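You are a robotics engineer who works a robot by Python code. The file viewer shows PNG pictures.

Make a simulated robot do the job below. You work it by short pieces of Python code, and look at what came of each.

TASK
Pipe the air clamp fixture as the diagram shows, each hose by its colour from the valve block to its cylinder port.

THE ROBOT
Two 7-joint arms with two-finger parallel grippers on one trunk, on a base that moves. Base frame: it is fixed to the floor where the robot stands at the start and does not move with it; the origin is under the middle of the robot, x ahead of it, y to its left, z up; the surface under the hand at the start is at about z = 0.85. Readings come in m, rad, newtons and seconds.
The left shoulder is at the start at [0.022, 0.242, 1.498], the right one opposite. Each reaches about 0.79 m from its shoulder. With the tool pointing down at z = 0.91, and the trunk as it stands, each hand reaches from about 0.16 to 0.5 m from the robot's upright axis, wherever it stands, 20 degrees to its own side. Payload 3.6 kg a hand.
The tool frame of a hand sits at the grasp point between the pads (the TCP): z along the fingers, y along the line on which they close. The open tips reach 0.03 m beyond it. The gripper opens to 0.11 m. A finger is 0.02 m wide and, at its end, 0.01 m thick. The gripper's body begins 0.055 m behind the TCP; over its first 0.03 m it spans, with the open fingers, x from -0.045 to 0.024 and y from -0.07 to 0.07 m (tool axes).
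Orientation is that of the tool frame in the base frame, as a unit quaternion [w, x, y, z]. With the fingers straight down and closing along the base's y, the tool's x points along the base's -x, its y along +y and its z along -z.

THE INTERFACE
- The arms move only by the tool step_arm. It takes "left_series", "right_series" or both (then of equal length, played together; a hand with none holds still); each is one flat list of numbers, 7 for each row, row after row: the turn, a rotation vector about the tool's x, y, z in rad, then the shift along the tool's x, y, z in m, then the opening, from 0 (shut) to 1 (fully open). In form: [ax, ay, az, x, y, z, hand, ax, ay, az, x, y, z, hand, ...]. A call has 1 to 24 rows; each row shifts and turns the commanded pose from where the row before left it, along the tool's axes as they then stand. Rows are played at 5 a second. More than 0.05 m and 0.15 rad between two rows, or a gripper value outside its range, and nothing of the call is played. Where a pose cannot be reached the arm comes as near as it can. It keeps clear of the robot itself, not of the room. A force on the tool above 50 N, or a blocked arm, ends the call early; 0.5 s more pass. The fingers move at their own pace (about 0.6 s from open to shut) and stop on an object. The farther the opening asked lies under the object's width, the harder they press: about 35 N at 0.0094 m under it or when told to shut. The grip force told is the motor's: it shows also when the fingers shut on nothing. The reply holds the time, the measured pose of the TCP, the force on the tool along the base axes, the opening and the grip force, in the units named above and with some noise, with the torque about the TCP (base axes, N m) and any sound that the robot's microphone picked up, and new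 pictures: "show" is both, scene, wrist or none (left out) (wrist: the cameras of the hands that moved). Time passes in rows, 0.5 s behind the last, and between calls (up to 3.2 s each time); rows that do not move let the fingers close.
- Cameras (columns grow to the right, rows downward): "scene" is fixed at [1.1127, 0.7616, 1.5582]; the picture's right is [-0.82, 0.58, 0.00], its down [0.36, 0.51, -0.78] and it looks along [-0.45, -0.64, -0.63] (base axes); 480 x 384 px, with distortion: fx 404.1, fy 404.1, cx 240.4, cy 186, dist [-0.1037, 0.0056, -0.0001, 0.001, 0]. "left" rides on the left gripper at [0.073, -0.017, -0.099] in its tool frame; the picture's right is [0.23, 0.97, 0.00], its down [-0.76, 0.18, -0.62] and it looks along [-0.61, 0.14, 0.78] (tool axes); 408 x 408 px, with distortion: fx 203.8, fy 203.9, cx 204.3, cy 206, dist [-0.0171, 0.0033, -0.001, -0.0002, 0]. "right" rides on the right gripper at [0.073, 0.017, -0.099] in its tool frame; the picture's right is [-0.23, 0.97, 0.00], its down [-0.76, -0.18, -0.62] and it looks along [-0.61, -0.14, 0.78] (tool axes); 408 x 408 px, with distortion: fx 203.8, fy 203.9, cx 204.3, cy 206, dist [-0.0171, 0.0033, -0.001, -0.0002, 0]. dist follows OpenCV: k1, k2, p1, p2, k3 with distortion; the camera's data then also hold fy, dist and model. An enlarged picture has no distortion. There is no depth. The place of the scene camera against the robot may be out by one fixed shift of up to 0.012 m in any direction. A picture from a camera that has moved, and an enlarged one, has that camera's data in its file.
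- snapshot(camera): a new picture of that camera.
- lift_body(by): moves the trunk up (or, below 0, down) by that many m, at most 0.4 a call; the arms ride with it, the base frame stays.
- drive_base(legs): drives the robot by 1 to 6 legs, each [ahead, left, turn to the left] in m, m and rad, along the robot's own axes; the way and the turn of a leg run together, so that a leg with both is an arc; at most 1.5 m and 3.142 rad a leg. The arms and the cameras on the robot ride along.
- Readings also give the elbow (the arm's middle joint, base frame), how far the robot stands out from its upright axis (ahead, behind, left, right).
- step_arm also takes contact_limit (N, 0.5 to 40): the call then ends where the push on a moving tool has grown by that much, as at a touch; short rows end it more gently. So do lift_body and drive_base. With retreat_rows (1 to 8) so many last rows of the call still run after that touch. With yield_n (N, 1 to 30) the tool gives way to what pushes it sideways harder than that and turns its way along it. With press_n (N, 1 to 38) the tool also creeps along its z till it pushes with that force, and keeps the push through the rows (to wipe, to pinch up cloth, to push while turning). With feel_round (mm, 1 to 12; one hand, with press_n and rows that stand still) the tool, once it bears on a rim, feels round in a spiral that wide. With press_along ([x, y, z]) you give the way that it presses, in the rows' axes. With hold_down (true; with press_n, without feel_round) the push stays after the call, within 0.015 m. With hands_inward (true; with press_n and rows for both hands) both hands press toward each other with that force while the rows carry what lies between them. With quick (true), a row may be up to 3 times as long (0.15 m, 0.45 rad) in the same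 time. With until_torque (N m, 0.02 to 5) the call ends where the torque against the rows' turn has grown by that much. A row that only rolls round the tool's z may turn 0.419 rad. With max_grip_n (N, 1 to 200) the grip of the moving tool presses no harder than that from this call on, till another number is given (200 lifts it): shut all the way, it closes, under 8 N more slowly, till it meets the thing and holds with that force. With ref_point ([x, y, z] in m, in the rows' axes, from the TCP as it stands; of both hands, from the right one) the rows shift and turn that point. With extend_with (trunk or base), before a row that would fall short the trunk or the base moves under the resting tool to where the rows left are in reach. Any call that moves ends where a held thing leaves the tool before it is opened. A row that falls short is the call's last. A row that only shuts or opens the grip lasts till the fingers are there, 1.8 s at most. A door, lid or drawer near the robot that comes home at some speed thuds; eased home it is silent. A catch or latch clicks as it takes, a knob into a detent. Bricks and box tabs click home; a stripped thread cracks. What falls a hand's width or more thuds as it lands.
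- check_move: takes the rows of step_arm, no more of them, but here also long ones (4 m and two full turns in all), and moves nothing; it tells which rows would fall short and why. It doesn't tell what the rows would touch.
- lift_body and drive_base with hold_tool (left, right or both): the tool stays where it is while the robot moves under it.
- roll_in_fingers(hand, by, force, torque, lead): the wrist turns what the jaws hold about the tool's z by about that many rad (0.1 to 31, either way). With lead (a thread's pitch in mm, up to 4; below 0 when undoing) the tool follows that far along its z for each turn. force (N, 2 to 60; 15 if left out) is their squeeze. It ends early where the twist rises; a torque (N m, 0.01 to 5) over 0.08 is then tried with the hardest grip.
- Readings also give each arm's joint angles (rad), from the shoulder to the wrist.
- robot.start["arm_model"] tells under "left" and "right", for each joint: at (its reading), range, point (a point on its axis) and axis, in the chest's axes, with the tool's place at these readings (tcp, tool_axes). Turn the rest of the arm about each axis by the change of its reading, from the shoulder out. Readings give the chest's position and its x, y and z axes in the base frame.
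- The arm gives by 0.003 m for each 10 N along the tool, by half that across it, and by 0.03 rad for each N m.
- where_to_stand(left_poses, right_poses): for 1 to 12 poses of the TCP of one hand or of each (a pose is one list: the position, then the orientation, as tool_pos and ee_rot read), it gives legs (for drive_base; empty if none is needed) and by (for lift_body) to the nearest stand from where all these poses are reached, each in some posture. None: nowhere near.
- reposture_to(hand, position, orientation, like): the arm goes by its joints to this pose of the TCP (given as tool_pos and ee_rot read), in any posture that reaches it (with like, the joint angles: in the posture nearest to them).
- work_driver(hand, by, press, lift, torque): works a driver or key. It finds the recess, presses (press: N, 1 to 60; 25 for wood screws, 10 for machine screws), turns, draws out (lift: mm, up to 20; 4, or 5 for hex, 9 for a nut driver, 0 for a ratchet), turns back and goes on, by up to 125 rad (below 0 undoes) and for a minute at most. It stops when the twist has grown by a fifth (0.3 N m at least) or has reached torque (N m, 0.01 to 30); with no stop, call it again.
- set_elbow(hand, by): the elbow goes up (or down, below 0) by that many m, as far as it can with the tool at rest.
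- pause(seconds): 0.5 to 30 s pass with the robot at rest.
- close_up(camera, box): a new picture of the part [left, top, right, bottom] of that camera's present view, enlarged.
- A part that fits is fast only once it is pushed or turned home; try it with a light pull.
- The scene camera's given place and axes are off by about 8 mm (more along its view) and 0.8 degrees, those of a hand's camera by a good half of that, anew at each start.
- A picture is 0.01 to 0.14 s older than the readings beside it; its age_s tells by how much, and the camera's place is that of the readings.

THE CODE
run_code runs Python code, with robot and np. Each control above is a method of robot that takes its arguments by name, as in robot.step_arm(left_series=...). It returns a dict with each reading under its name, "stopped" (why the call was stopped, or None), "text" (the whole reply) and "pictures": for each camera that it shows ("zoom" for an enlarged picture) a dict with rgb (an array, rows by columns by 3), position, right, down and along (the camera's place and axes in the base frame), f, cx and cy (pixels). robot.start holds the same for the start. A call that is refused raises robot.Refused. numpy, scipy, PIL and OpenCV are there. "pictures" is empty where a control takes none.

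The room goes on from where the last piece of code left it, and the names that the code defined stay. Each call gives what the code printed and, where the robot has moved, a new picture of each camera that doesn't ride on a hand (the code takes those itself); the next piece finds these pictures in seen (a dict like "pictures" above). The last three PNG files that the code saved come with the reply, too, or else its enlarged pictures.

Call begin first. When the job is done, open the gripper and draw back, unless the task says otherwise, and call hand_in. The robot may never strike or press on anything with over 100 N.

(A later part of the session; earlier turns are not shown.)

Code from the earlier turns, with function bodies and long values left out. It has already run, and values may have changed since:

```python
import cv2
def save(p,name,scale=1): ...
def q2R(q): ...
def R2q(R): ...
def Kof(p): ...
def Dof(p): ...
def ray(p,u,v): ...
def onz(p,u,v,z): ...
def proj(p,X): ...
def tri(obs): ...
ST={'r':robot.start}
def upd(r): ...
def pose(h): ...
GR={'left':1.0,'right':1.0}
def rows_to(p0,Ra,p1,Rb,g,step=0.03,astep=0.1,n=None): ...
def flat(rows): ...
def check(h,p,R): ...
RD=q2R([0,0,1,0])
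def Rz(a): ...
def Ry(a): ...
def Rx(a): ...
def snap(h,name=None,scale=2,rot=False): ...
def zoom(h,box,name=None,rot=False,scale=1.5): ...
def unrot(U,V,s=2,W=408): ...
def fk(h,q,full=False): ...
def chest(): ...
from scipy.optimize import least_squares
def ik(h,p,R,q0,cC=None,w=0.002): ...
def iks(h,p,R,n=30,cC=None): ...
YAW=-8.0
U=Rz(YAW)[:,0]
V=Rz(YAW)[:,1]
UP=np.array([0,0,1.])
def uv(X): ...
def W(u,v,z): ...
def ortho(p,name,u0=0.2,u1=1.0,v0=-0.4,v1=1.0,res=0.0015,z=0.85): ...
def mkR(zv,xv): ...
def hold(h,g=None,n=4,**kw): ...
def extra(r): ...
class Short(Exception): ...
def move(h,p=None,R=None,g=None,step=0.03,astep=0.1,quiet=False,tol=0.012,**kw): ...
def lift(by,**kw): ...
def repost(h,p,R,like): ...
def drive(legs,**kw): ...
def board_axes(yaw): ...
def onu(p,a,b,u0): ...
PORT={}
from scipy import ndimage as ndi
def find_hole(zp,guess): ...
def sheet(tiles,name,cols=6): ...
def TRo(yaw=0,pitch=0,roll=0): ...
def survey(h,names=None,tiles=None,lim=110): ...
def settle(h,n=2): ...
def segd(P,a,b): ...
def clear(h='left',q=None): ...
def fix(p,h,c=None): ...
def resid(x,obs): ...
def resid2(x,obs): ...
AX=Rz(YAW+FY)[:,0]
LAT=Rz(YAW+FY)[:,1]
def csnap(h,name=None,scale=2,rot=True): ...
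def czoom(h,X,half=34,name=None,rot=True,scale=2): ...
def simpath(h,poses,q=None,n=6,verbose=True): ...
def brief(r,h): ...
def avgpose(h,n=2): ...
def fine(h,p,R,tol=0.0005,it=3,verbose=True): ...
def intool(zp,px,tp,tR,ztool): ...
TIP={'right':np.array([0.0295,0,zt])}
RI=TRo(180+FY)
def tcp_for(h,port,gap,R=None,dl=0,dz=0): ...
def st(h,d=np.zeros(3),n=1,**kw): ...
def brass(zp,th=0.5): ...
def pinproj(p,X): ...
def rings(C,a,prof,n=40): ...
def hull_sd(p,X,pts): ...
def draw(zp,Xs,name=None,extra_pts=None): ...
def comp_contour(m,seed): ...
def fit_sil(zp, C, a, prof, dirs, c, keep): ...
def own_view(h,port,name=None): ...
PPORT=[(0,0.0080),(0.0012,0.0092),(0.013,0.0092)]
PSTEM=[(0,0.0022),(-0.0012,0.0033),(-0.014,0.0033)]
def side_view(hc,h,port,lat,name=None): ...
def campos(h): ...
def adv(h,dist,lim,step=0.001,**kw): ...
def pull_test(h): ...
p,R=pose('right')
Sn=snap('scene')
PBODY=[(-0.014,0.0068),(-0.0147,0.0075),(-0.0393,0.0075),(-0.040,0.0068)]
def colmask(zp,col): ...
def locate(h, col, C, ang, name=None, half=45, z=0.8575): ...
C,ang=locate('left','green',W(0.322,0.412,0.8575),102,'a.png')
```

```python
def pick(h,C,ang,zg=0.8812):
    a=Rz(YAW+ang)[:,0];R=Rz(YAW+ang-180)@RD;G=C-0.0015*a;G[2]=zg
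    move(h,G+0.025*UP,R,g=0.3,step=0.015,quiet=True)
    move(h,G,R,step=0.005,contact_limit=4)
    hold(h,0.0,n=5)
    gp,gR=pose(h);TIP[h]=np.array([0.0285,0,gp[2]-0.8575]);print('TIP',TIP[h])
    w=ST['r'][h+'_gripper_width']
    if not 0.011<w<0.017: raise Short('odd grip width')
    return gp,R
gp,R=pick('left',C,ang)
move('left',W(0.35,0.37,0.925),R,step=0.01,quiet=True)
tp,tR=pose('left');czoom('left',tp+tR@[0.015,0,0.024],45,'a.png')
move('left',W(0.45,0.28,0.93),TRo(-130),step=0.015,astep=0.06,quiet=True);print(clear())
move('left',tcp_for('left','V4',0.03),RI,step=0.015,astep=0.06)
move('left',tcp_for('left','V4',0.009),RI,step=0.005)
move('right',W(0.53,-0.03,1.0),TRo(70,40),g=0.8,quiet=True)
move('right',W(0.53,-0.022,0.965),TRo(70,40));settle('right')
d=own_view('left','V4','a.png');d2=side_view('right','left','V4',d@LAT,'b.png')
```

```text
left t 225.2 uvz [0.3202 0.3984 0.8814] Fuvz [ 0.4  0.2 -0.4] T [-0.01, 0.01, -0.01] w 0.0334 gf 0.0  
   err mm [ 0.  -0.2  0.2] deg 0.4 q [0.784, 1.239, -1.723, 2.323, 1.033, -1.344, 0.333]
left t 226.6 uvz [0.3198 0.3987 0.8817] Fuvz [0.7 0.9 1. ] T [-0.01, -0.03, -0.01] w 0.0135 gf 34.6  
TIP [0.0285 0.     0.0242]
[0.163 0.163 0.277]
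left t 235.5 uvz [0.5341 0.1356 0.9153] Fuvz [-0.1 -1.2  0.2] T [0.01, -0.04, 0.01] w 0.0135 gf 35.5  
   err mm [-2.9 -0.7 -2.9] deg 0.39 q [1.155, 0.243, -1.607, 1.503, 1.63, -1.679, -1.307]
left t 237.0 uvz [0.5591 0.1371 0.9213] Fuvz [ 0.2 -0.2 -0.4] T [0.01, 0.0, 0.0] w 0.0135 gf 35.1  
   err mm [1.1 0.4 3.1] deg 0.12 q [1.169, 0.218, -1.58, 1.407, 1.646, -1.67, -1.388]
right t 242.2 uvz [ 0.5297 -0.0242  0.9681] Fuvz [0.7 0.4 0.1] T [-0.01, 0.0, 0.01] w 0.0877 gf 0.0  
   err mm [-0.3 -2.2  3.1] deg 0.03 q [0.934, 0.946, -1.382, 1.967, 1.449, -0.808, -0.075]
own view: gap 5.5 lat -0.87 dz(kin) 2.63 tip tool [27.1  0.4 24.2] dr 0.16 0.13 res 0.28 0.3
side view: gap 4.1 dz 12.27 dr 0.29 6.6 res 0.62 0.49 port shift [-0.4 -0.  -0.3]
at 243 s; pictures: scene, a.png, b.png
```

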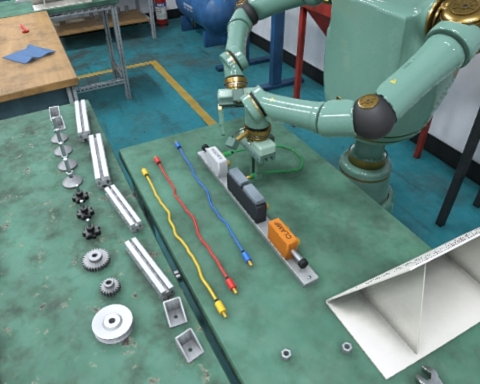

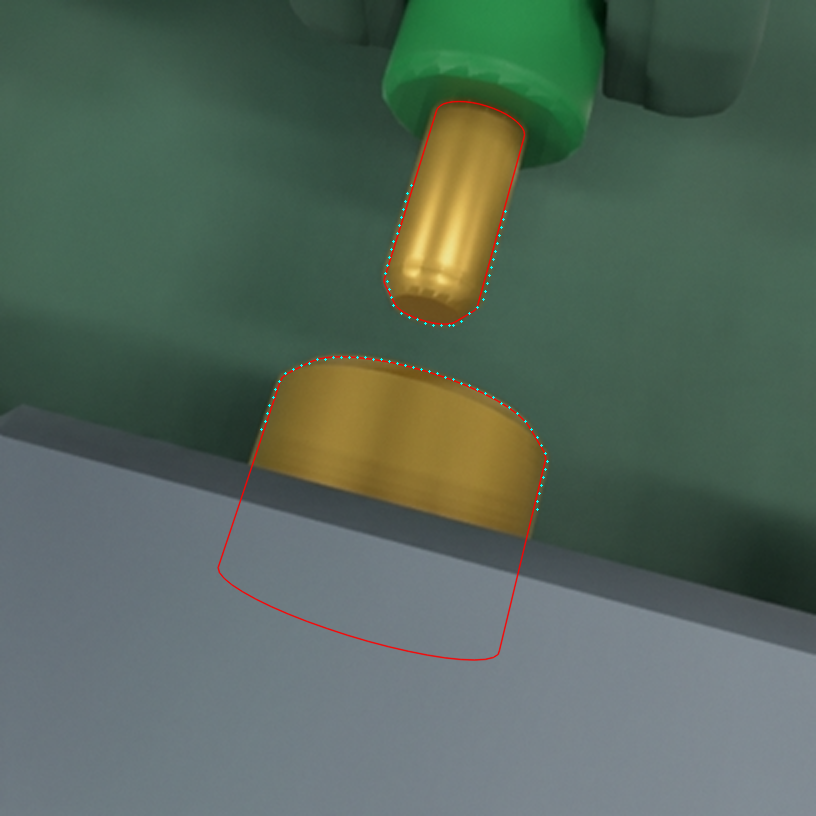

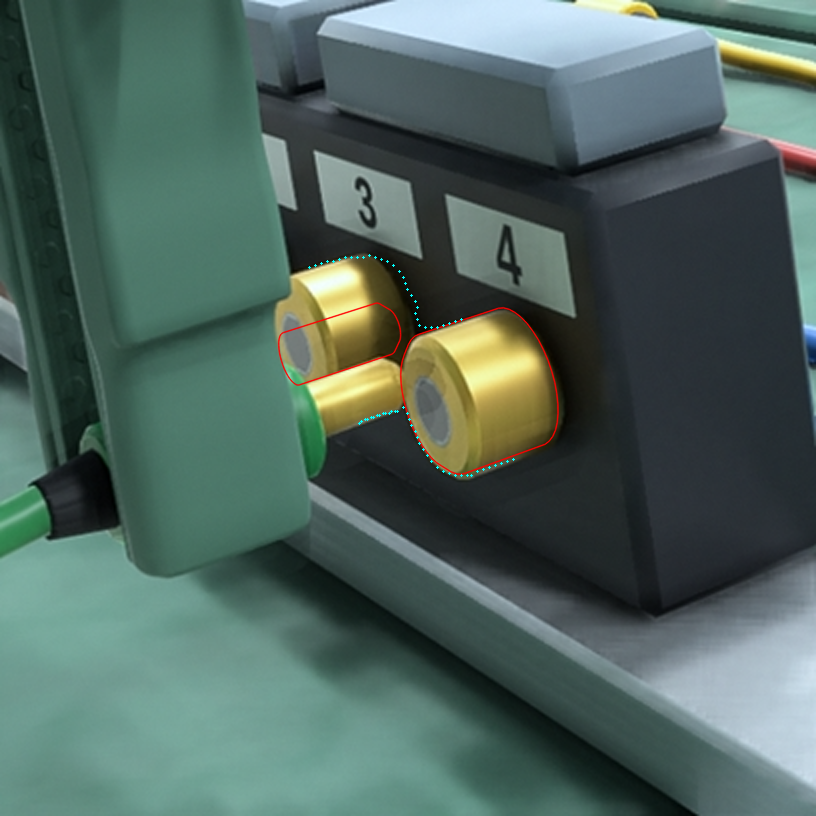

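```python
def fit_sil(zp,C,a,prof,dirs,c,keep,wdr=10):
    def sel(Cc):
        s_=np.linspace(-0.04,0.04,81);ax=pinproj(zp,Cc+s_[:,None]*a)
        k=s_[np.argmin(((c[:,None]-ax[None])**2).sum(2),1)];return c[(k>keep[0])&(k<keep[1])]
    x=np.zeros(len(dirs)+1);D=np.array(dirs)
    for it,fs in enumerate([10,3,1]):
        cc=sel(C+x[:-1]@D*1e-3)
        if len(cc)<8: raise Short('too few contour points')
        def f(x):
            dr=0.5*np.tanh(x[-1]/0.5) if wdr<100 else 0
            return np.r_[hull_sd(zp,rings(C+x[:-1]@D*1e-3,a,[(s,r+dr*1e-3) for s,r in prof]),cc)[0],x[-1]*10,x[:-1]*0.3]
        s=least_squares(f,x,loss='cauchy',f_scale=fs,max_nfev=25);x=s.x
    return C+x[:-1]@D*1e-3,x[-1],np.median(np.abs(s.fun)),cc
def all_contours(m):
    cs,_=cv2.findContours(m.astype(np.uint8),cv2.RETR_EXTERNAL,cv2.CHAIN_APPROX_NONE);c=np.concatenate([x[:,0] for x in cs]).astype(float)
    return c[(c>2).all(1)&(c<m.shape[0]-3).all(1)]
def side_view(hc,h,port,lat,name=None):
    tp,tR=pose(h);tip=tp+tR@TIP[h];P=PORT[port];a=tR[:,0]
    zp=czoom(hc,(tip+P)/2,34);m=brass(zp);c=all_contours(m)
    cp=c[np.abs(hull_sd(zp,rings(P,AX,PPORT),c)[0])<14]
    P1,dr0,e0,c0=fit_sil(zp,P,AX,PPORT,[AX,UP],cp,(-0.03,0.009))
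    t0=tip+LAT*(lat-(tip-P1)@LAT)
    cs=c[hull_sd(zp,rings(t0,a,PSTEM),c)[0]<18]
    for n,Q in PORT.items():
        if abs((Q-P)@LAT)<0.13 and (Q-zp['position'])@zp['along']>0.05: cs=cs[hull_sd(zp,rings(Q+P1-P,AX,PPORT),cs)[0]>4]
    T1,dr,e,c1=fit_sil(zp,t0,a,[(s,r+0.0001) for s,r in PSTEM],[AX,UP],cs,(-0.009,0.01),wdr=1000)
    d=T1-P1
    print('side view: gap %.1f dz %.2f'%(-d@AX*1e3,d[2]*1e3),'dr',round(dr0,2),'res',round(e0,2),round(e,2),'n',len(c1),'port shift',np.round(uv(P1-P)*1e3,1))
    if name: draw(zp,[rings(T1,a,PSTEM),rings(P1,AX,PPORT)],name,np.r_[c0,c1][::3])
    return d
def align(h,hc,port,it=5,gain=0.75):
    for i in range(it+1):
        d=own_view(h,port,'a.png');d2=side_view(hc,h,port,d@LAT,'b.png')
        c=-(d@LAT)*LAT-d2[2]*UP
        if np.linalg.norm(c)<0.00055 or i==it: break
        if np.linalg.norm(c)>0.008: raise Short('large offset')
        st(h,gain*c);st(h)
    return d,d2
st('left',-0.003*UP-0.002*AX,2);st('left')
d,d2=align('left','right','V4')
```

```text
own view: gap 7.4 lat -1.46 dz(kin) -0.97 tip tool [26.   0.7 24.2] dr 0.21 0.17 res 0.27 0.3
side view: gap 6.0 dz 2.60 dr 0.32 res 0.44 0.3 n 32 port shift [-0.4 -0.  -0.4]
own view: gap 7.5 lat 0.63 dz(kin) -3.67 tip tool [27.2 -0.5 24.2] dr 0.22 0.18 res 0.28 0.3
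side view: gap 6.1 dz 0.15 dr 0.32 res 0.55 0.62 n 60 port shift [-0.3 -0.  -0.4]
own view: gap 7.5 lat -0.48 dz(kin) -4.07 tip tool [25.6  1.2 24.2] dr 0.19 0.12 res 0.31 0.3
side view: gap 6.1 dz -0.36 dr 0.37 res 0.59 0.55 n 75 port shift [-0.3 -0.  -0.4]
own view: gap 7.5 lat -0.39 dz(kin) -4.07 tip tool [25.5  1.3 24.2] dr 0.19 0.14 res 0.29 0.3
side view: gap 6.1 dz -0.35 dr 0.33 res 0.56 0.5 n 76 port shift [-0.3 -0.  -0.4]
at 246 s; pictures: scene, a.png, b.png
```

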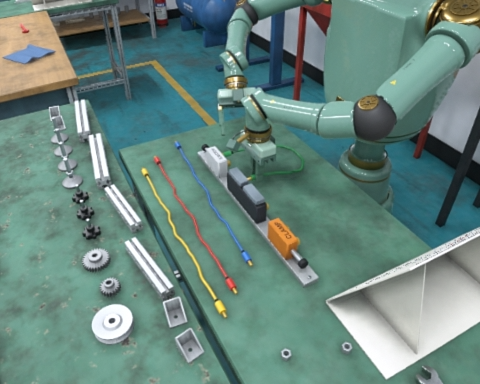

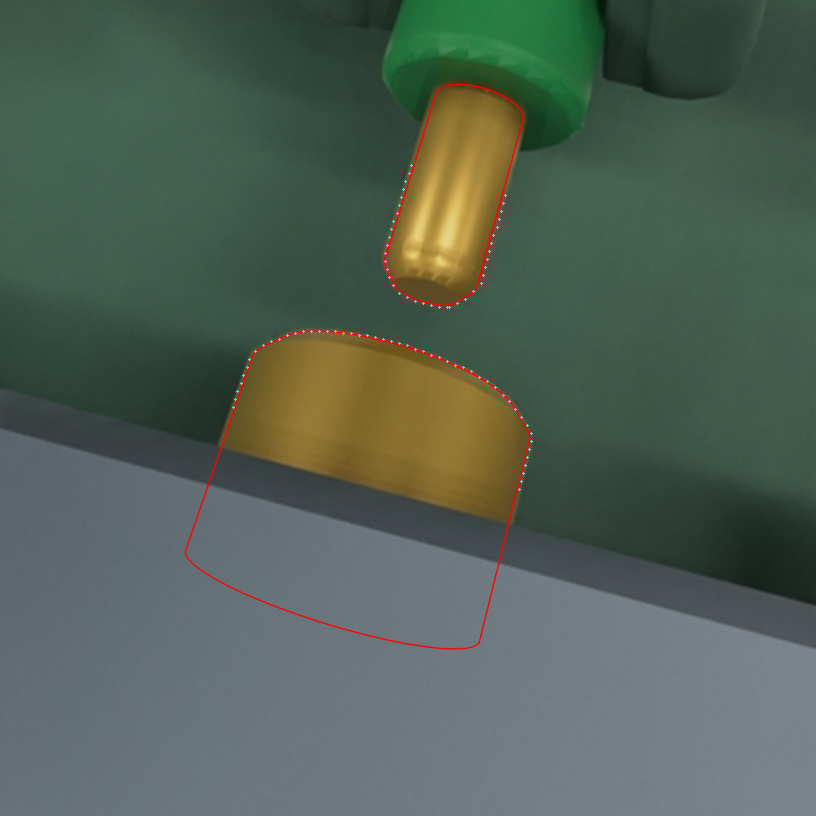

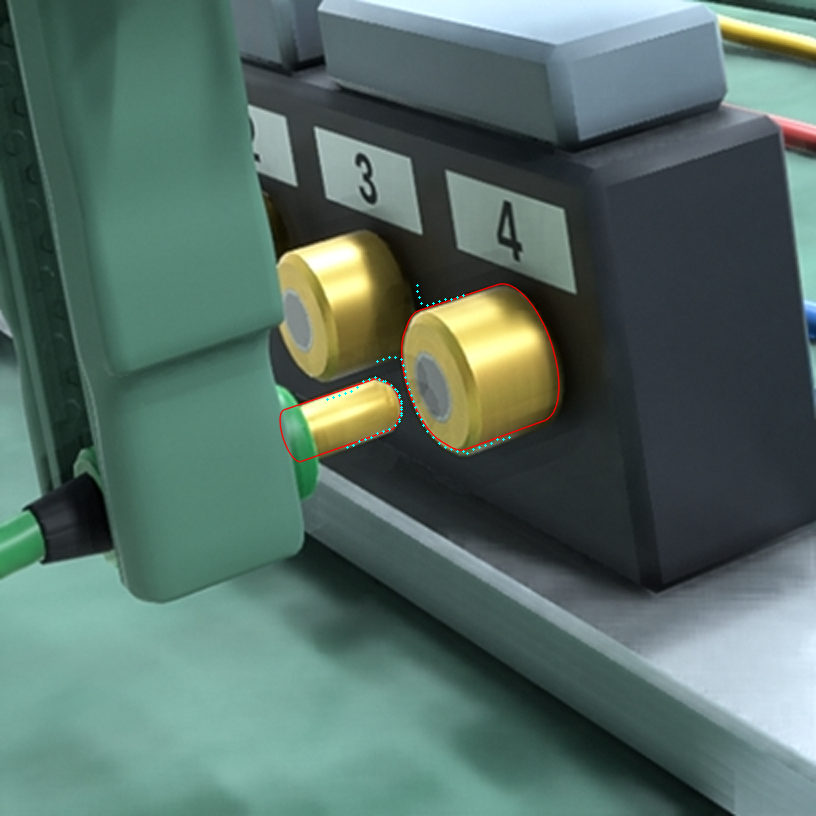

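```python
def own_view(h,port,name=None,dz=None):
    tp,tR=pose(h);tip=tp+tR@TIP[h];P=PORT[port];kz=tip[2]-P[2]
    if dz is not None: tip[2]=P[2]+dz
    zp=czoom(h,(tip+P)/2,45);m=brass(zp);a=tR[:,0];c=all_contours(m)
    cp=c[np.abs(hull_sd(zp,rings(P,AX,PPORT),c)[0])<30]
    cp=cp[hull_sd(zp,rings(tip,a,PSTEM),cp)[0]>12]
    P1,dr2,e2,c2=fit_sil(zp,P,AX,PPORT,[AX,LAT],cp,(-0.02,0.004))
    cs=c[hull_sd(zp,rings(tip,a,PSTEM),c)[0]<25];cs=cs[hull_sd(zp,rings(P1,AX,PPORT),cs)[0]>5]
    T1,dr1,e1,c1=fit_sil(zp,tip,a,PSTEM,[a,tR[:,1]],cs,(-0.009,0.01))
    d=T1-P1
    print('own view: gap %.1f lat %.2f dz(kin) %.2f'%(-d@AX*1e3,d@LAT*1e3,kz*1e3),'dr',round(dr1,2),round(dr2,2),'res',round(e1,2),round(e2,2))
    if name: draw(zp,[rings(T1,a,PSTEM),rings(P1,AX,PPORT)],name,np.r_[c1,c2][::4])
    return d
def align(h,hc,port,it=5,gain=0.7):
    dz=None
    for i in range(it+1):
        d=own_view(h,port,'a.png',dz);d2=side_view(hc,h,port,d@LAT,'b.png')
        if i==0:
            d=own_view(h,port,'a.png',d2[2])
        c=-(d@LAT)*LAT-d2[2]*UP
        if np.linalg.norm(c)<0.00055 or i==it: break
        if np.linalg.norm(c)>0.008: raise Short('large offset')
        st(h,gain*c);st(h);dz=d2[2]*(1-gain)
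    return d,d2
def insert(h,hc,port,gap):
    c0=campos(h)
    r=adv(h,gap+0.005,6);mv=(campos(h)-c0)@AX;print('  moved %.1f of gap %.1f'%(mv*1e3,gap*1e3))
    snapd=False
    if mv>gap+0.002:
        for i in range(12):
            r=st(h,0.002*AX,2,contact_limit=15);F=uv(r[h+'_contact_force']);mv=(campos(h)-c0)@AX
            print('   depth %.1f'%((mv-gap)*1e3),np.round(F,1),extra(r))
            if any('snap' in x for x in extra(r)): snapd=True
            if snapd and F[0]<-13: break
            if r['stopped'] or F[0]<-26: break
    czoom(hc,PORT[port]-0.005*AX,34,'b.png');czoom(h,PORT[port]-0.005*AX,45,'a.png')
    return snapd
d=own_view('left','V4',None,d2[2])
ok=insert('left','right','V4',0.0063);print(ok)
```

```text
Traceback (most recent call last):
  File "code51", line 39, in <module>
    d=own_view('left','V4',None,d2[2])
  File "code51", line 8, in own_view
    P1,dr2,e2,c2=fit_sil(zp,P,AX,PPORT,[AX,LAT],cp,(-0.02,0.004))
                 ~~~~~~~^^^^^^^^^^^^^^^^^^^^^^^^^^^^^^^^^^^^^^^^^
  File "code50", line 9, in fit_sil
    if len(cc)<8: raise Short('too few contour points')
                  ^^^^^^^^^^^^^^^^^^^^^^^^^^^^^^^^^^^^^
Short: too few contour points
at 246 s; pictures: 516_zoom.png
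```

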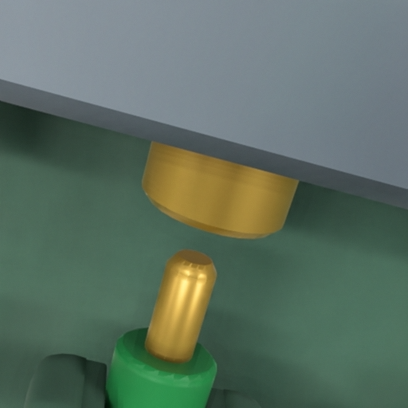

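```python
tp,tR=pose('left');tip=tp+tR@TIP['left'];P=PORT['V4'];tip[2]=P[2]
zp=czoom('left',(tip+P)/2,45);m=brass(zp);c=all_contours(m)
draw(zp,[rings(tip,tR[:,0],PSTEM),rings(P,AX,PPORT)],'a.png',c[::4]);print(len(c),d2)
cp=c[np.abs(hull_sd(zp,rings(P,AX,PPORT),c)[0])<30];print(len(cp));cp=cp[hull_sd(zp,rings(tip,tR[:,0],PSTEM),cp)[0]>12];print(len(cp))
```

```text
651 [-0.0061  0.0003 -0.0004]
192
192
at 246 s; pictures: a.png
```

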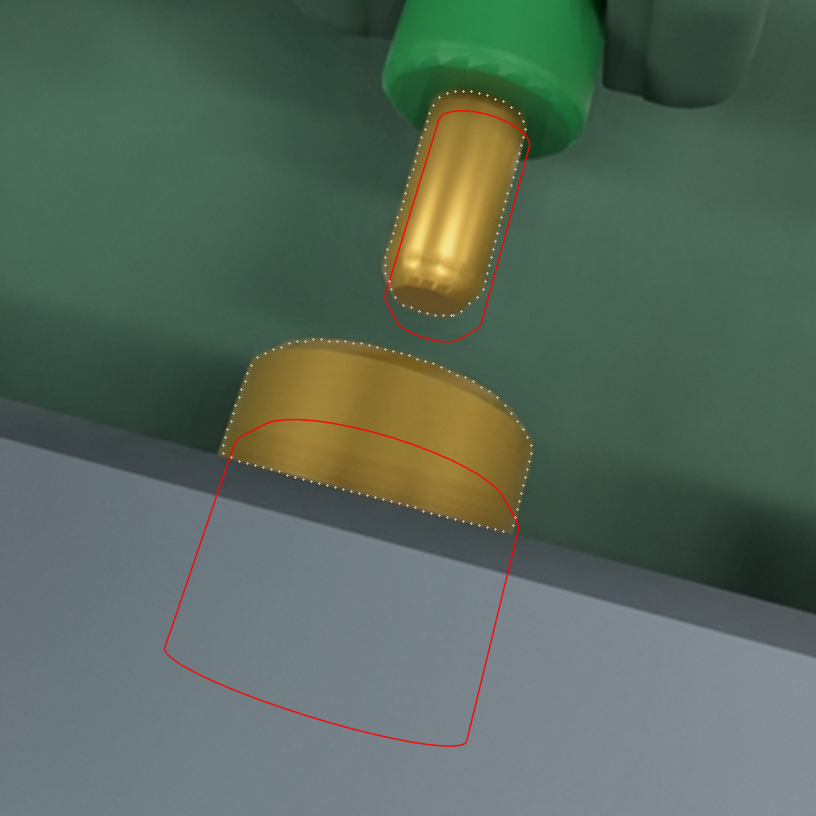

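```python
def own_view(h,port,name=None,dz=None):
    tp,tR=pose(h);tip=tp+tR@TIP[h];P=PORT[port];kz=tip[2]-P[2]
    if dz is not None: tip[2]=P[2]+dz
    zp=czoom(h,(tip+P)/2,45);m=brass(zp);a=tR[:,0]
    cs=comp_contour(m,pinproj(zp,tip-0.007*a));cp=comp_contour(m,pinproj(zp,P+0.003*AX))
    s_=np.linspace(-0.03,0.03,121);ax=pinproj(zp,P+s_[:,None]*AX)
    k=s_[np.argmin(((cp[:,None]-ax[None])**2).sum(2),1)];P0=P+(k.min()+0.0025)*AX
    P1,dr2,e2,c2=fit_sil(zp,P0,AX,PPORT,[AX,LAT],cp,(-0.02,0.003))
    cs=cs[hull_sd(zp,rings(tip,a,PSTEM),cs)[0]<25]
    T1,dr1,e1,c1=fit_sil(zp,tip,a,PSTEM,[a,tR[:,1]],cs,(-0.008,0.01))
    d=T1-P1
    print('own view: gap %.1f lat %.2f dz(kin) %.2f'%(-d@AX*1e3,d@LAT*1e3,kz*1e3),'dr',round(dr1,2),round(dr2,2),'res',round(e1,2),round(e2,2),'port shift',np.round(uv(P1-P)*1e3,1))
    if name: draw(zp,[rings(T1,a,PSTEM),rings(P1,AX,PPORT)],name,np.r_[c1,c2][::4])
    return d
d=own_view('left','V4',None,d2[2])
if abs(d@LAT)<0.0006:
    ok=insert('left','right','V4',0.0063);print(ok)
```

```text
own view: gap 6.2 lat 0.16 dz(kin) -4.07 dr 0.08 0.1 res 0.26 0.28 port shift [-4.8 -0.6  0. ]
left t 248.7 uvz [0.5681 0.1372 0.9147] Fuvz [-3.2 -1.5  1.1] T [0.0, 0.02, -0.03] w 0.0135 gf 35.2  
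  moved 9.1 of gap 6.3
   depth 5.5 [-4.  -1.2 -1.1] []
   depth 7.5 [-4.7  0.1  1.7] []
   depth 8.7 [-6.2 -1.2 -0.7] []
   depth 9.3 [-10.2  -1.6   1.7] []
   depth 10.3 [-11.7  -0.2  -0.4] []
   depth 11.5 [-14.3   0.    0.1] []
   depth 15.5 [-11.6   0.4  -0.5] ['heard: snap']
   depth 16.0 [-15.1   0.2   1. ] []
True
at 254 s; pictures: scene, b.png, a.png
```

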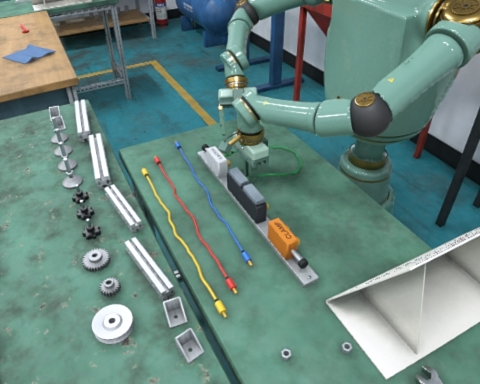

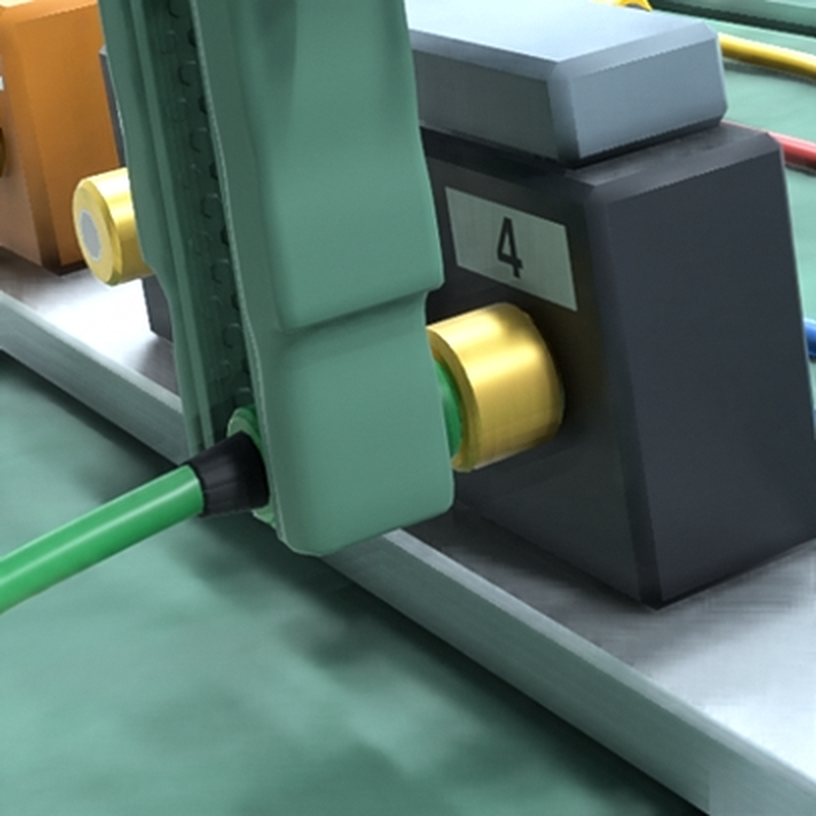

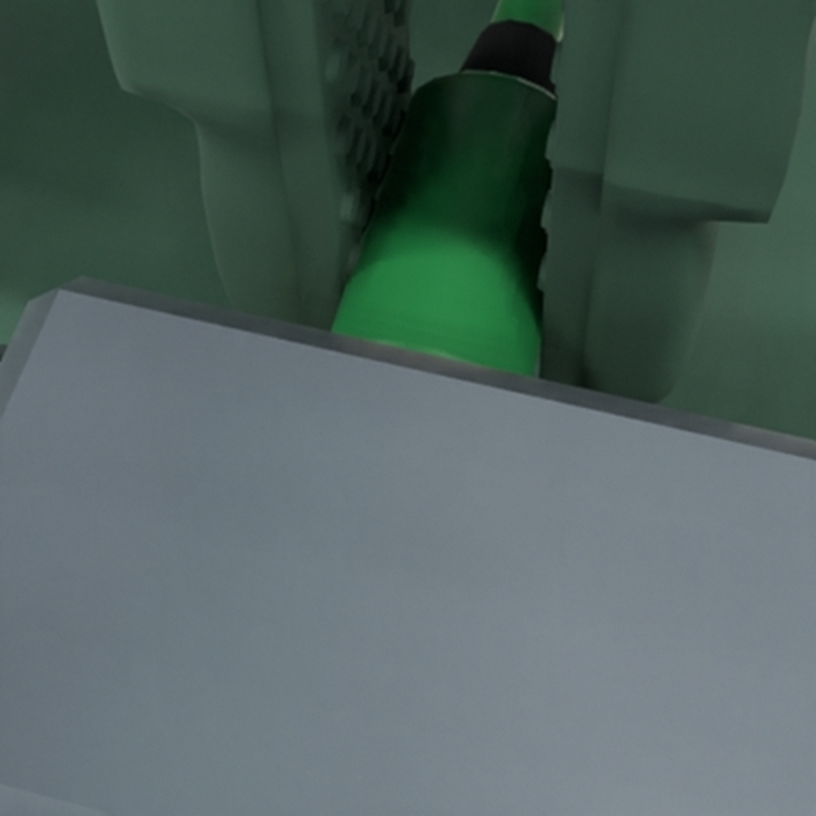

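```python
def pull_test(h):
    c0=campos(h)
    for i in range(10):
        r=st(h,-0.0015*AX,2);F=uv(r[h+'_contact_force'])
        if extra(r): print(extra(r))
        if F[0]>5: break
    r=st(h,np.zeros(3),3);F=uv(r[h+'_contact_force']);print('   held pull',np.round(F,1),'after',i+1,'steps; hand moved',np.round((campos(h)-c0)@AX*1e3,1))
    st(h,F[0]*0.0005*AX,2);r=st(h,np.zeros(3),3);print('   relaxed',np.round(uv(r[h+'_contact_force']),1))
    return F[0]
def release(h,up=0.07):
    hold(h,0.2,n=5);p,R=pose(h);move(h,p+up*UP,R,step=0.01,quiet=True)
pull_test('left');release('left')
czoom('right',PORT['V4']-0.015*AX,34,'b.png')
move('left',W(0.56,0.36,1.06),TRo(-120),quiet=True);print(clear())
move('right',W(0.56,-0.14,1.06),TRo(70,10),quiet=True)
Sn=snap('scene'); ortho(Sn,'o.png',u0=0.2,u1=0.9,v0=-0.3,v1=0.8,res=0.0012,z=0.8575);
```

```text
held pull [ 6.6 -2.8 -1.9] after 6 steps; hand moved -2.5
   relaxed [-1.9 -2.4 -1.1]
left t 261.1 uvz [0.5778 0.1379 0.9152] Fuvz [-0.7  0.   0. ] T [-0.02, -0.04, 0.01] w 0.0217 gf 0.0  
[0.199 0.199 0.263]
at 267 s; pictures: scene, b.png, o.png
```

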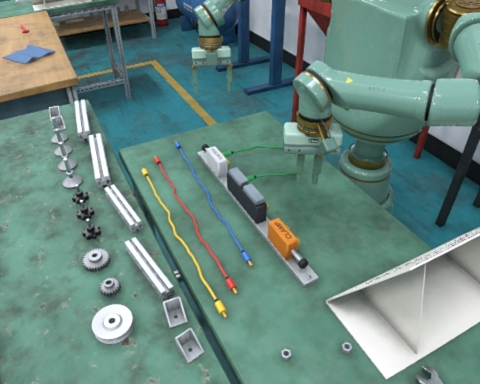

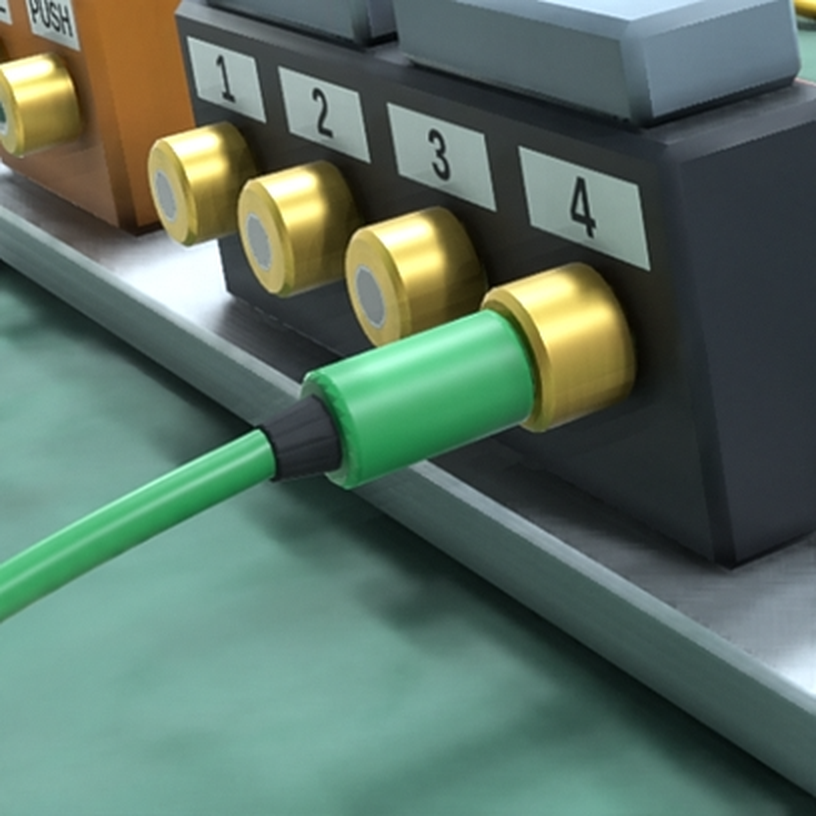

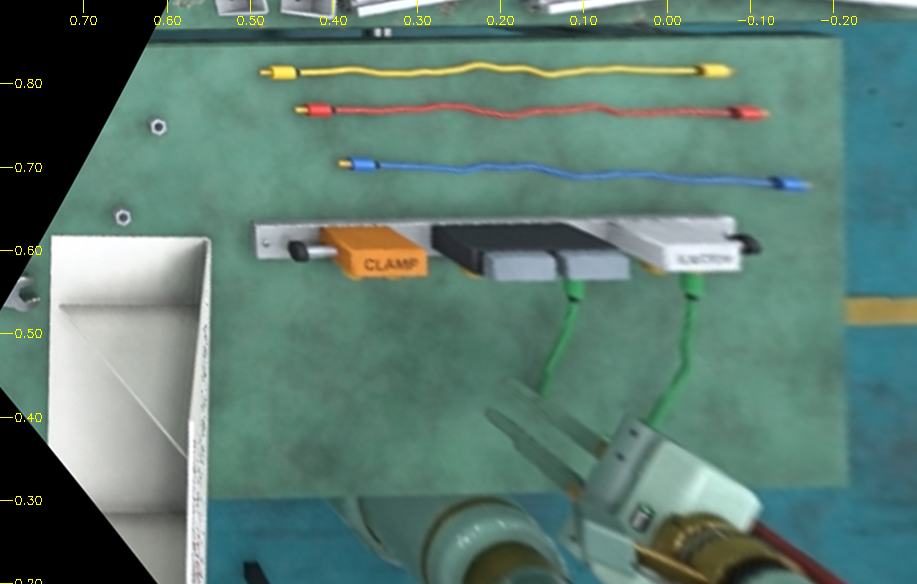

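```python
def move2(pl,Rl,pr,Rr,step=0.02,astep=0.08,tol=0.012,**kw):
    l0,L0_=pose('left');r0,R0_=pose('right')
    n=max(len(rows_to(l0,L0_,pl,Rl,0,step,astep)),len(rows_to(r0,R0_,pr,Rr,0,step,astep)))
    a=rows_to(l0,L0_,pl,Rl,GR['left'],n=n);b=rows_to(r0,R0_,pr,Rr,GR['right'],n=n)
    for i in range(0,n,24):
        r=upd(robot.step_arm(left_series=flat(a[i:i+24]),right_series=flat(b[i:i+24]),show='none',**kw))
        if r['stopped'] or any('reach' in s for s in extra(r)): break
    brief(r,'left');brief(r,'right');print('   clear',clear())
    if max(np.linalg.norm(pose('left')[0]-pl),np.linalg.norm(pose('right')[0]-pr))>tol: raise Short('move2 short')
    return r
GR['left']=GR['right']=0.36
move2(W(0.66,0.36,1.05),TRo(-90),W(0.66,-0.155,1.05),TRo(90))
lift(-0.07)
print(clear(),ST['r']['left_joint angles'],ST['r']['right_joint angles'])
simpath('left',[(W(0.70,0.36,0.881),TRo(-90))]);simpath('right',[(W(0.675,-0.155,0.881),TRo(90))])
Pr=csnap('right','r.png');Zc=zoom('scene',[300,100,420,196],'z.png')
```

```text
left t 269.2 uvz [0.661  0.3609 1.0501] Fuvz [-0.5 -0.5  0.6] T [0.05, 0.0, 0.05] w 0.0393 gf 0.1  
right t 269.2 uvz [ 0.6612 -0.1549  1.0516] Fuvz [-0.7 -0.1 -0.5] T [0.0, 0.01, -0.03] w 0.0393 gf 0.1  
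   clear [0.237 0.237 0.265]
lift None [0.1708, 0.0879, 1.2432] [0.9855, -0.1357, -0.1017] L [0.6606 0.3611 0.982 ] R [ 0.6595 -0.1551  0.9822] []
[0.176 0.176 0.232] [1.422, 0.695, -1.398, 1.447, 1.984, -1.892, -0.236] [1.393, 0.735, -1.351, 1.454, 1.976, -1.918, -0.251]
   [ 1.27  0.5  -1.38  1.03  1.77 -1.66 -0.55] err 0.0 margin 0.9 elbow [0.44 0.48 1.13] clear 0.177
   [ 1.22  0.62 -1.34  1.21  1.75 -1.68 -0.48] err 0.0 margin 1.02 elbow [ 0.42 -0.29  1.13] clear 0.704
at 271 s; pictures: scene, r.png, z.png
```

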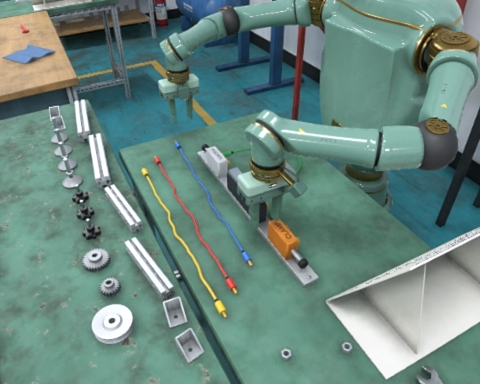

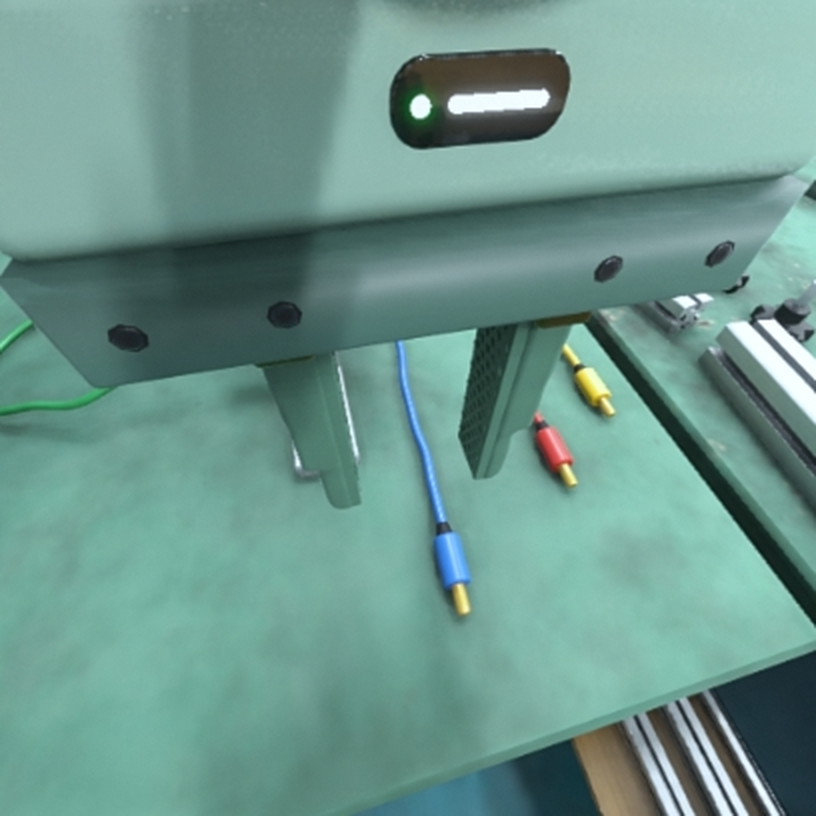

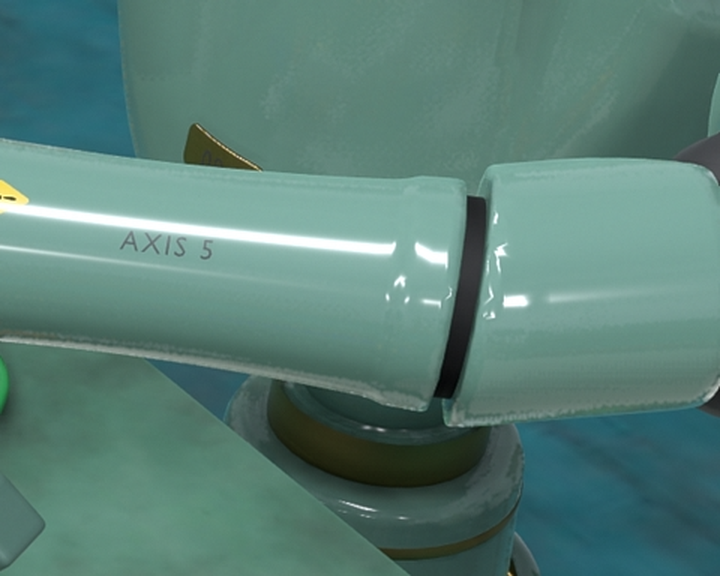

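```python
move2(W(0.70,0.36,0.975),TRo(-90),W(0.68,-0.155,0.975),TRo(90))
move2(W(0.70,0.36,0.93),TRo(-90),W(0.68,-0.155,0.93),TRo(90));settle('left')
Cl,al=locate('left','blue',W(0.70,0.355,0.8575),88,'a.png',half=55)
Cr,ar=locate('right','blue',W(0.68,-0.155,0.8575),-92,'b.png',half=55)
```

```text
left t 271.7 uvz [0.6994 0.358  0.9727] Fuvz [ 0.3 -0.4  0.5] T [0.01, -0.02, 0.01] w 0.0393 gf 0.0  
right t 271.7 uvz [ 0.6806 -0.1554  0.9724] Fuvz [-0.2 -0.7 -0.2] T [0.02, -0.03, 0.02] w 0.0393 gf 0.2  
   clear [0.2  0.2  0.24]
left t 273.2 uvz [0.7007 0.3608 0.93  ] Fuvz [-0.4 -0.3  0.1] T [-0.01, -0.01, 0.02] w 0.0393 gf 0.0  
right t 273.2 uvz [ 0.6812 -0.1553  0.9305] Fuvz [ 0.1  0.4 -0.8] T [-0.04, 0.0, 0.01] w 0.0393 gf 0.1  
   clear [0.195 0.195 0.218]
plug centre [0.7034 0.3554 0.8575] ang 88.0 res 0.45
plug centre [ 0.6835 -0.1629  0.8575] ang -92.5 res 0.30
at 274 s; pictures: scene, a.png, b.png
```

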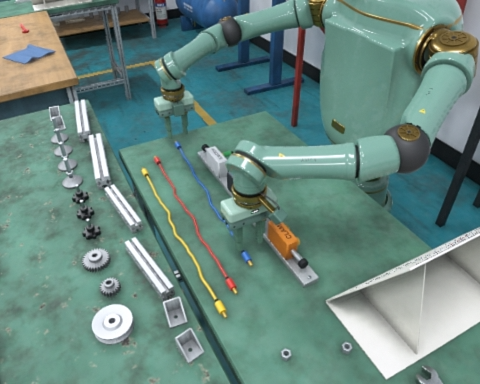

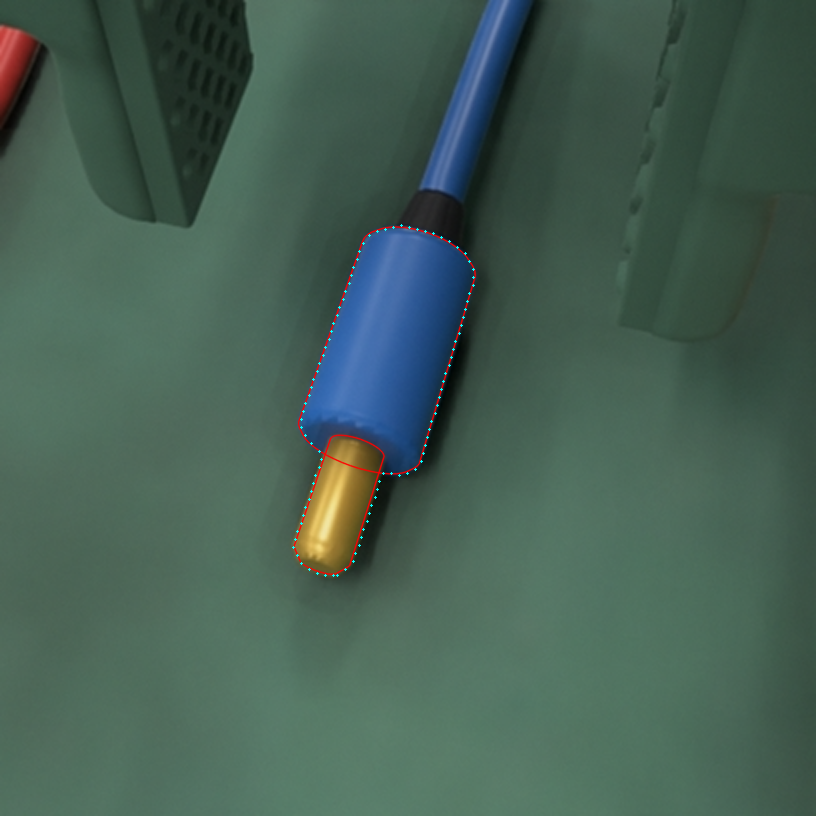

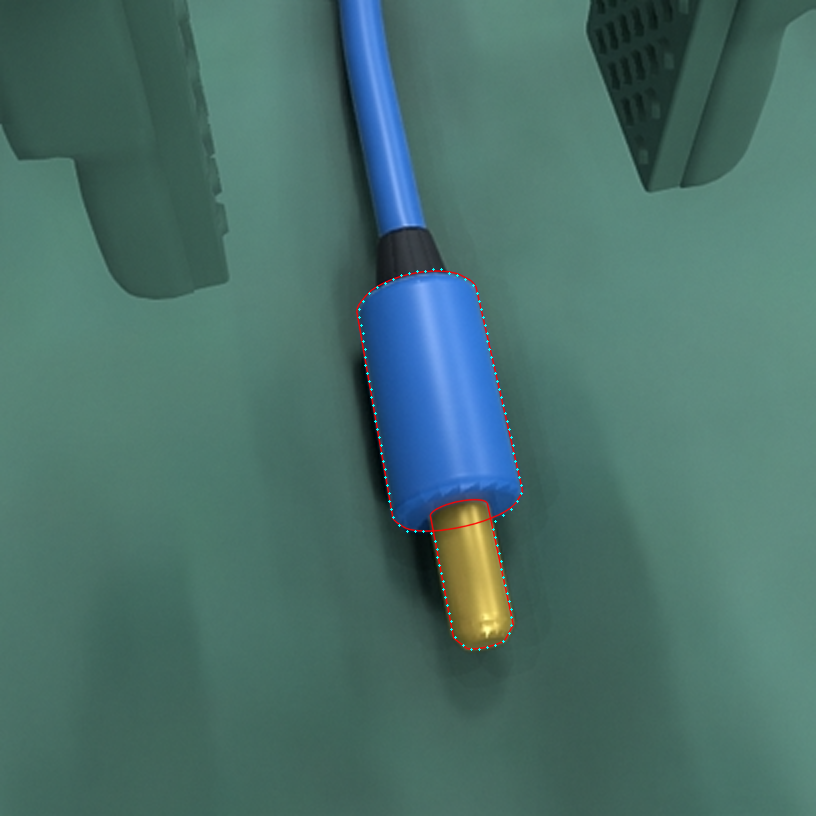

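```python
gl,Rl_=pick('left',Cl,al);gr,Rr_=pick('right',Cr,ar)
move2(W(0.69,0.34,0.97),TRo(-90),W(0.68,-0.145,0.97),TRo(90))
lift(0.075)
move2(W(0.66,0.335,1.08),TRo(-90),W(0.66,-0.14,1.08),TRo(90))
```

```text
left t 276.3 uvz [0.7033 0.3539 0.8821] Fuvz [0.2 0.  0.3] T [-0.02, 0.0, 0.0] w 0.0324 gf 0.0  
   err mm [-0.1 -0.   0.9] deg 0.34 q [1.264, 0.48, -1.36, 1.025, 1.754, -1.67, -0.567]
left t 277.6 uvz [0.7042 0.3539 0.8815] Fuvz [-0.1 -0.   0.3] T [0.03, 0.02, 0.0] w 0.0137 gf 34.5  
TIP [0.0285 0.     0.024 ]
right t 279.9 uvz [ 0.6826 -0.1626  0.8819] Fuvz [-0.1 -0.6  0.5] T [0.02, 0.01, -0.01] w 0.0334 gf 0.0  
   err mm [-1.  -1.2  0.7] deg 0.5 q [1.22, 0.606, -1.321, 1.161, 1.758, -1.689, -0.473]
right t 281.3 uvz [ 0.6826 -0.1618  0.883 ] Fuvz [ 0.2  0.3 -0.1] T [-0.01, 0.01, -0.04] w 0.0135 gf 34.7  
TIP [0.0285 0.     0.0255]
left t 282.8 uvz [0.69   0.3404 0.9694] Fuvz [0.2 0.4 0.7] T [0.02, 0.0, 0.01] w 0.0137 gf 34.7  
right t 282.8 uvz [ 0.6799 -0.1447  0.9687] Fuvz [ 0.   1.2 -0.1] T [-0.01, 0.0, -0.02] w 0.0135 gf 34.9  
   clear [0.2   0.2   0.249]
lift None [0.1561, 0.0914, 1.3192] [0.989, -0.1362, -0.0569] L [0.69   0.3394 1.0429] R [ 0.68   -0.1454  1.0428] []
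left t 285.6 uvz [0.6594 0.3342 1.0823] Fuvz [-0.4  0.2  0.3] T [0.01, 0.04, 0.0] w 0.0137 gf 35.1  
right t 285.6 uvz [ 0.6589 -0.1381  1.0817] Fuvz [-0.4 -0.3  0.5] T [-0.02, -0.03, 0.01] w 0.0135 gf 35.5  
   clear [0.233 0.233 0.301]
at 286 s; pictures: scene
```

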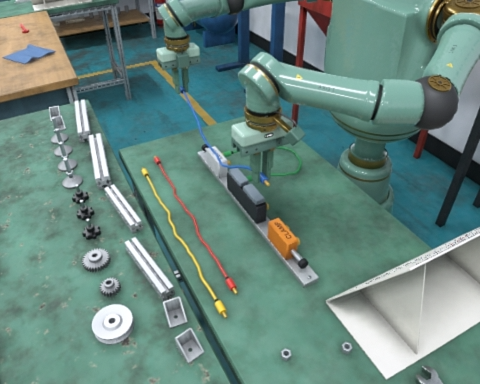

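```python
move2(W(0.46,0.39,1.08),TRo(-90),W(0.49,-0.06,1.08),TRo(110))
move2(W(0.44,0.40,0.93),TRo(-90),W(0.50,0.02,0.94),TRo(160))
def lay(h,p,R):
    zz=0.8575+TIP[h][2]+0.0003
    move(h,np.r_[p[:2],zz+0.012],R,step=0.015,quiet=True)
    move(h,np.r_[p[:2],zz],R,step=0.003,contact_limit=3)
    hold(h,0.3,n=5);move(h,np.r_[p[:2],zz+0.06],R,step=0.015,quiet=True)
lay('left',W(0.44,0.40,0),TRo(-90))
def approach(h,port,gap=0.010):
    move(h,tcp_for(h,port,0.03),RI,step=0.015,astep=0.06,quiet=True)
    move(h,tcp_for(h,port,gap),RI,step=0.005)
approach('right','EPUSH')
def sidecam(hc,port):
    v=uv(PORT[port])[1];sg=1 if hc=='left' else -1
    R=TRo(-70*sg,40)
    move(hc,W(0.53,v+sg*0.19,1.0),R,g=0.8,quiet=True);move(hc,W(0.53,v+sg*0.16,0.962),R,quiet=True);settle(hc);print(clear())
sidecam('left','EPUSH')
d,d2=align('right','left','EPUSH')
```

```text
left t 288.4 uvz [0.4587 0.3915 1.0806] Fuvz [0.9 0.1 0.2] T [0.0, 0.02, -0.04] w 0.0137 gf 35.1  
right t 288.4 uvz [ 0.4907 -0.0601  1.0791] Fuvz [ 0.5 -0.7  0.4] T [0.01, -0.01, 0.01] w 0.0135 gf 34.9  
   clear [0.168 0.168 0.247]
left t 291.3 uvz [0.4415 0.3991 0.9299] Fuvz [0.1 0.2 0. ] T [-0.01, 0.0, 0.0] w 0.0137 gf 35.3  
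right t 291.3 uvz [0.5005 0.0187 0.9403] Fuvz [-0.1 -0.2 -0.3] T [0.01, -0.02, 0.01] w 0.0135 gf 35.9  
   clear [0.12  0.12  0.166]
left t 293.6 uvz [0.4401 0.3978 0.8842] Fuvz [-0.4  0.2 -0.1] T [0.01, 0.01, -0.01] w 0.0137 gf 34.9  
   err mm [ 0.1 -2.2  2.4] deg 0.26 q [0.778, 1.061, -1.408, 2.004, 1.351, -1.454, -0.133]
left t 294.9 uvz [0.4399 0.3981 0.8833] Fuvz [ 0.  -0.3  0.5] T [0.01, 0.03, -0.02] w 0.0335 gf 0.1  
right t 299.5 uvz [0.5585 0.0411 0.9199] Fuvz [-0.1  0.2 -0.4] T [0.0, -0.04, 0.03] w 0.0135 gf 35.4  
   err mm [-0.3 -2.3  0.6] deg 0.23 q [0.958, 0.326, -1.3, 1.499, 1.541, -1.874, -1.475]
[0.135 0.135 0.325]
own view: gap 9.9 lat -1.26 dz(kin) 0.52 dr 0.11 -0.02 res 0.27 0.32 port shift [-1.8  1.8  0. ]
side view: gap 8.7 dz 4.71 dr 0.3 res 0.74 0.22 n 44 port shift [-1.4 -0.  -0.6]
own view: gap 8.5 lat -1.88 dz(kin) 0.52 dr 0.0 -0.02 res 0.3 0.28 port shift [-1.8  1.8  0. ]
own view: gap 8.2 lat -0.70 dz(kin) -3.08 dr 0.05 0.09 res 0.25 0.31 port shift [-3.1  2.4  0. ]
side view: gap 5.4 dz -5.67 dr 0.29 res 0.73 2.48 n 52 port shift [-2.1 -0.  -0.7]
own view: gap 10.0 lat 0.79 dz(kin) 0.72 dr 0.25 0.05 res 0.27 0.33 port shift [-1.6  1.6  0. ]
side view: gap 4.8 dz -0.95 dr 0.29 res 0.72 0.78 n 32 port shift [-2.2 -0.  -0.6]
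own view: gap 9.5 lat 0.63 dz(kin) 0.72 dr 0.21 0.07 res 0.27 0.31 port shift [-1.6  1.5  0. ]
side view: gap 5.0 dz -1.01 dr 0.28 res 0.76 0.45 n 34 port shift [-2.2 -0.  -0.6]
own view: gap 9.6 lat -0.05 dz(kin) 1.62 dr 0.17 -0.07 res 0.29 0.31 port shift [-1.9  1.1  0. ]
side view: gap 5.0 dz -0.48 dr 0.27 res 0.8 0.33 n 31 port shift [-2.2 -0.  -0.7]
at 306 s; pictures: scene, a.png, b.png
```

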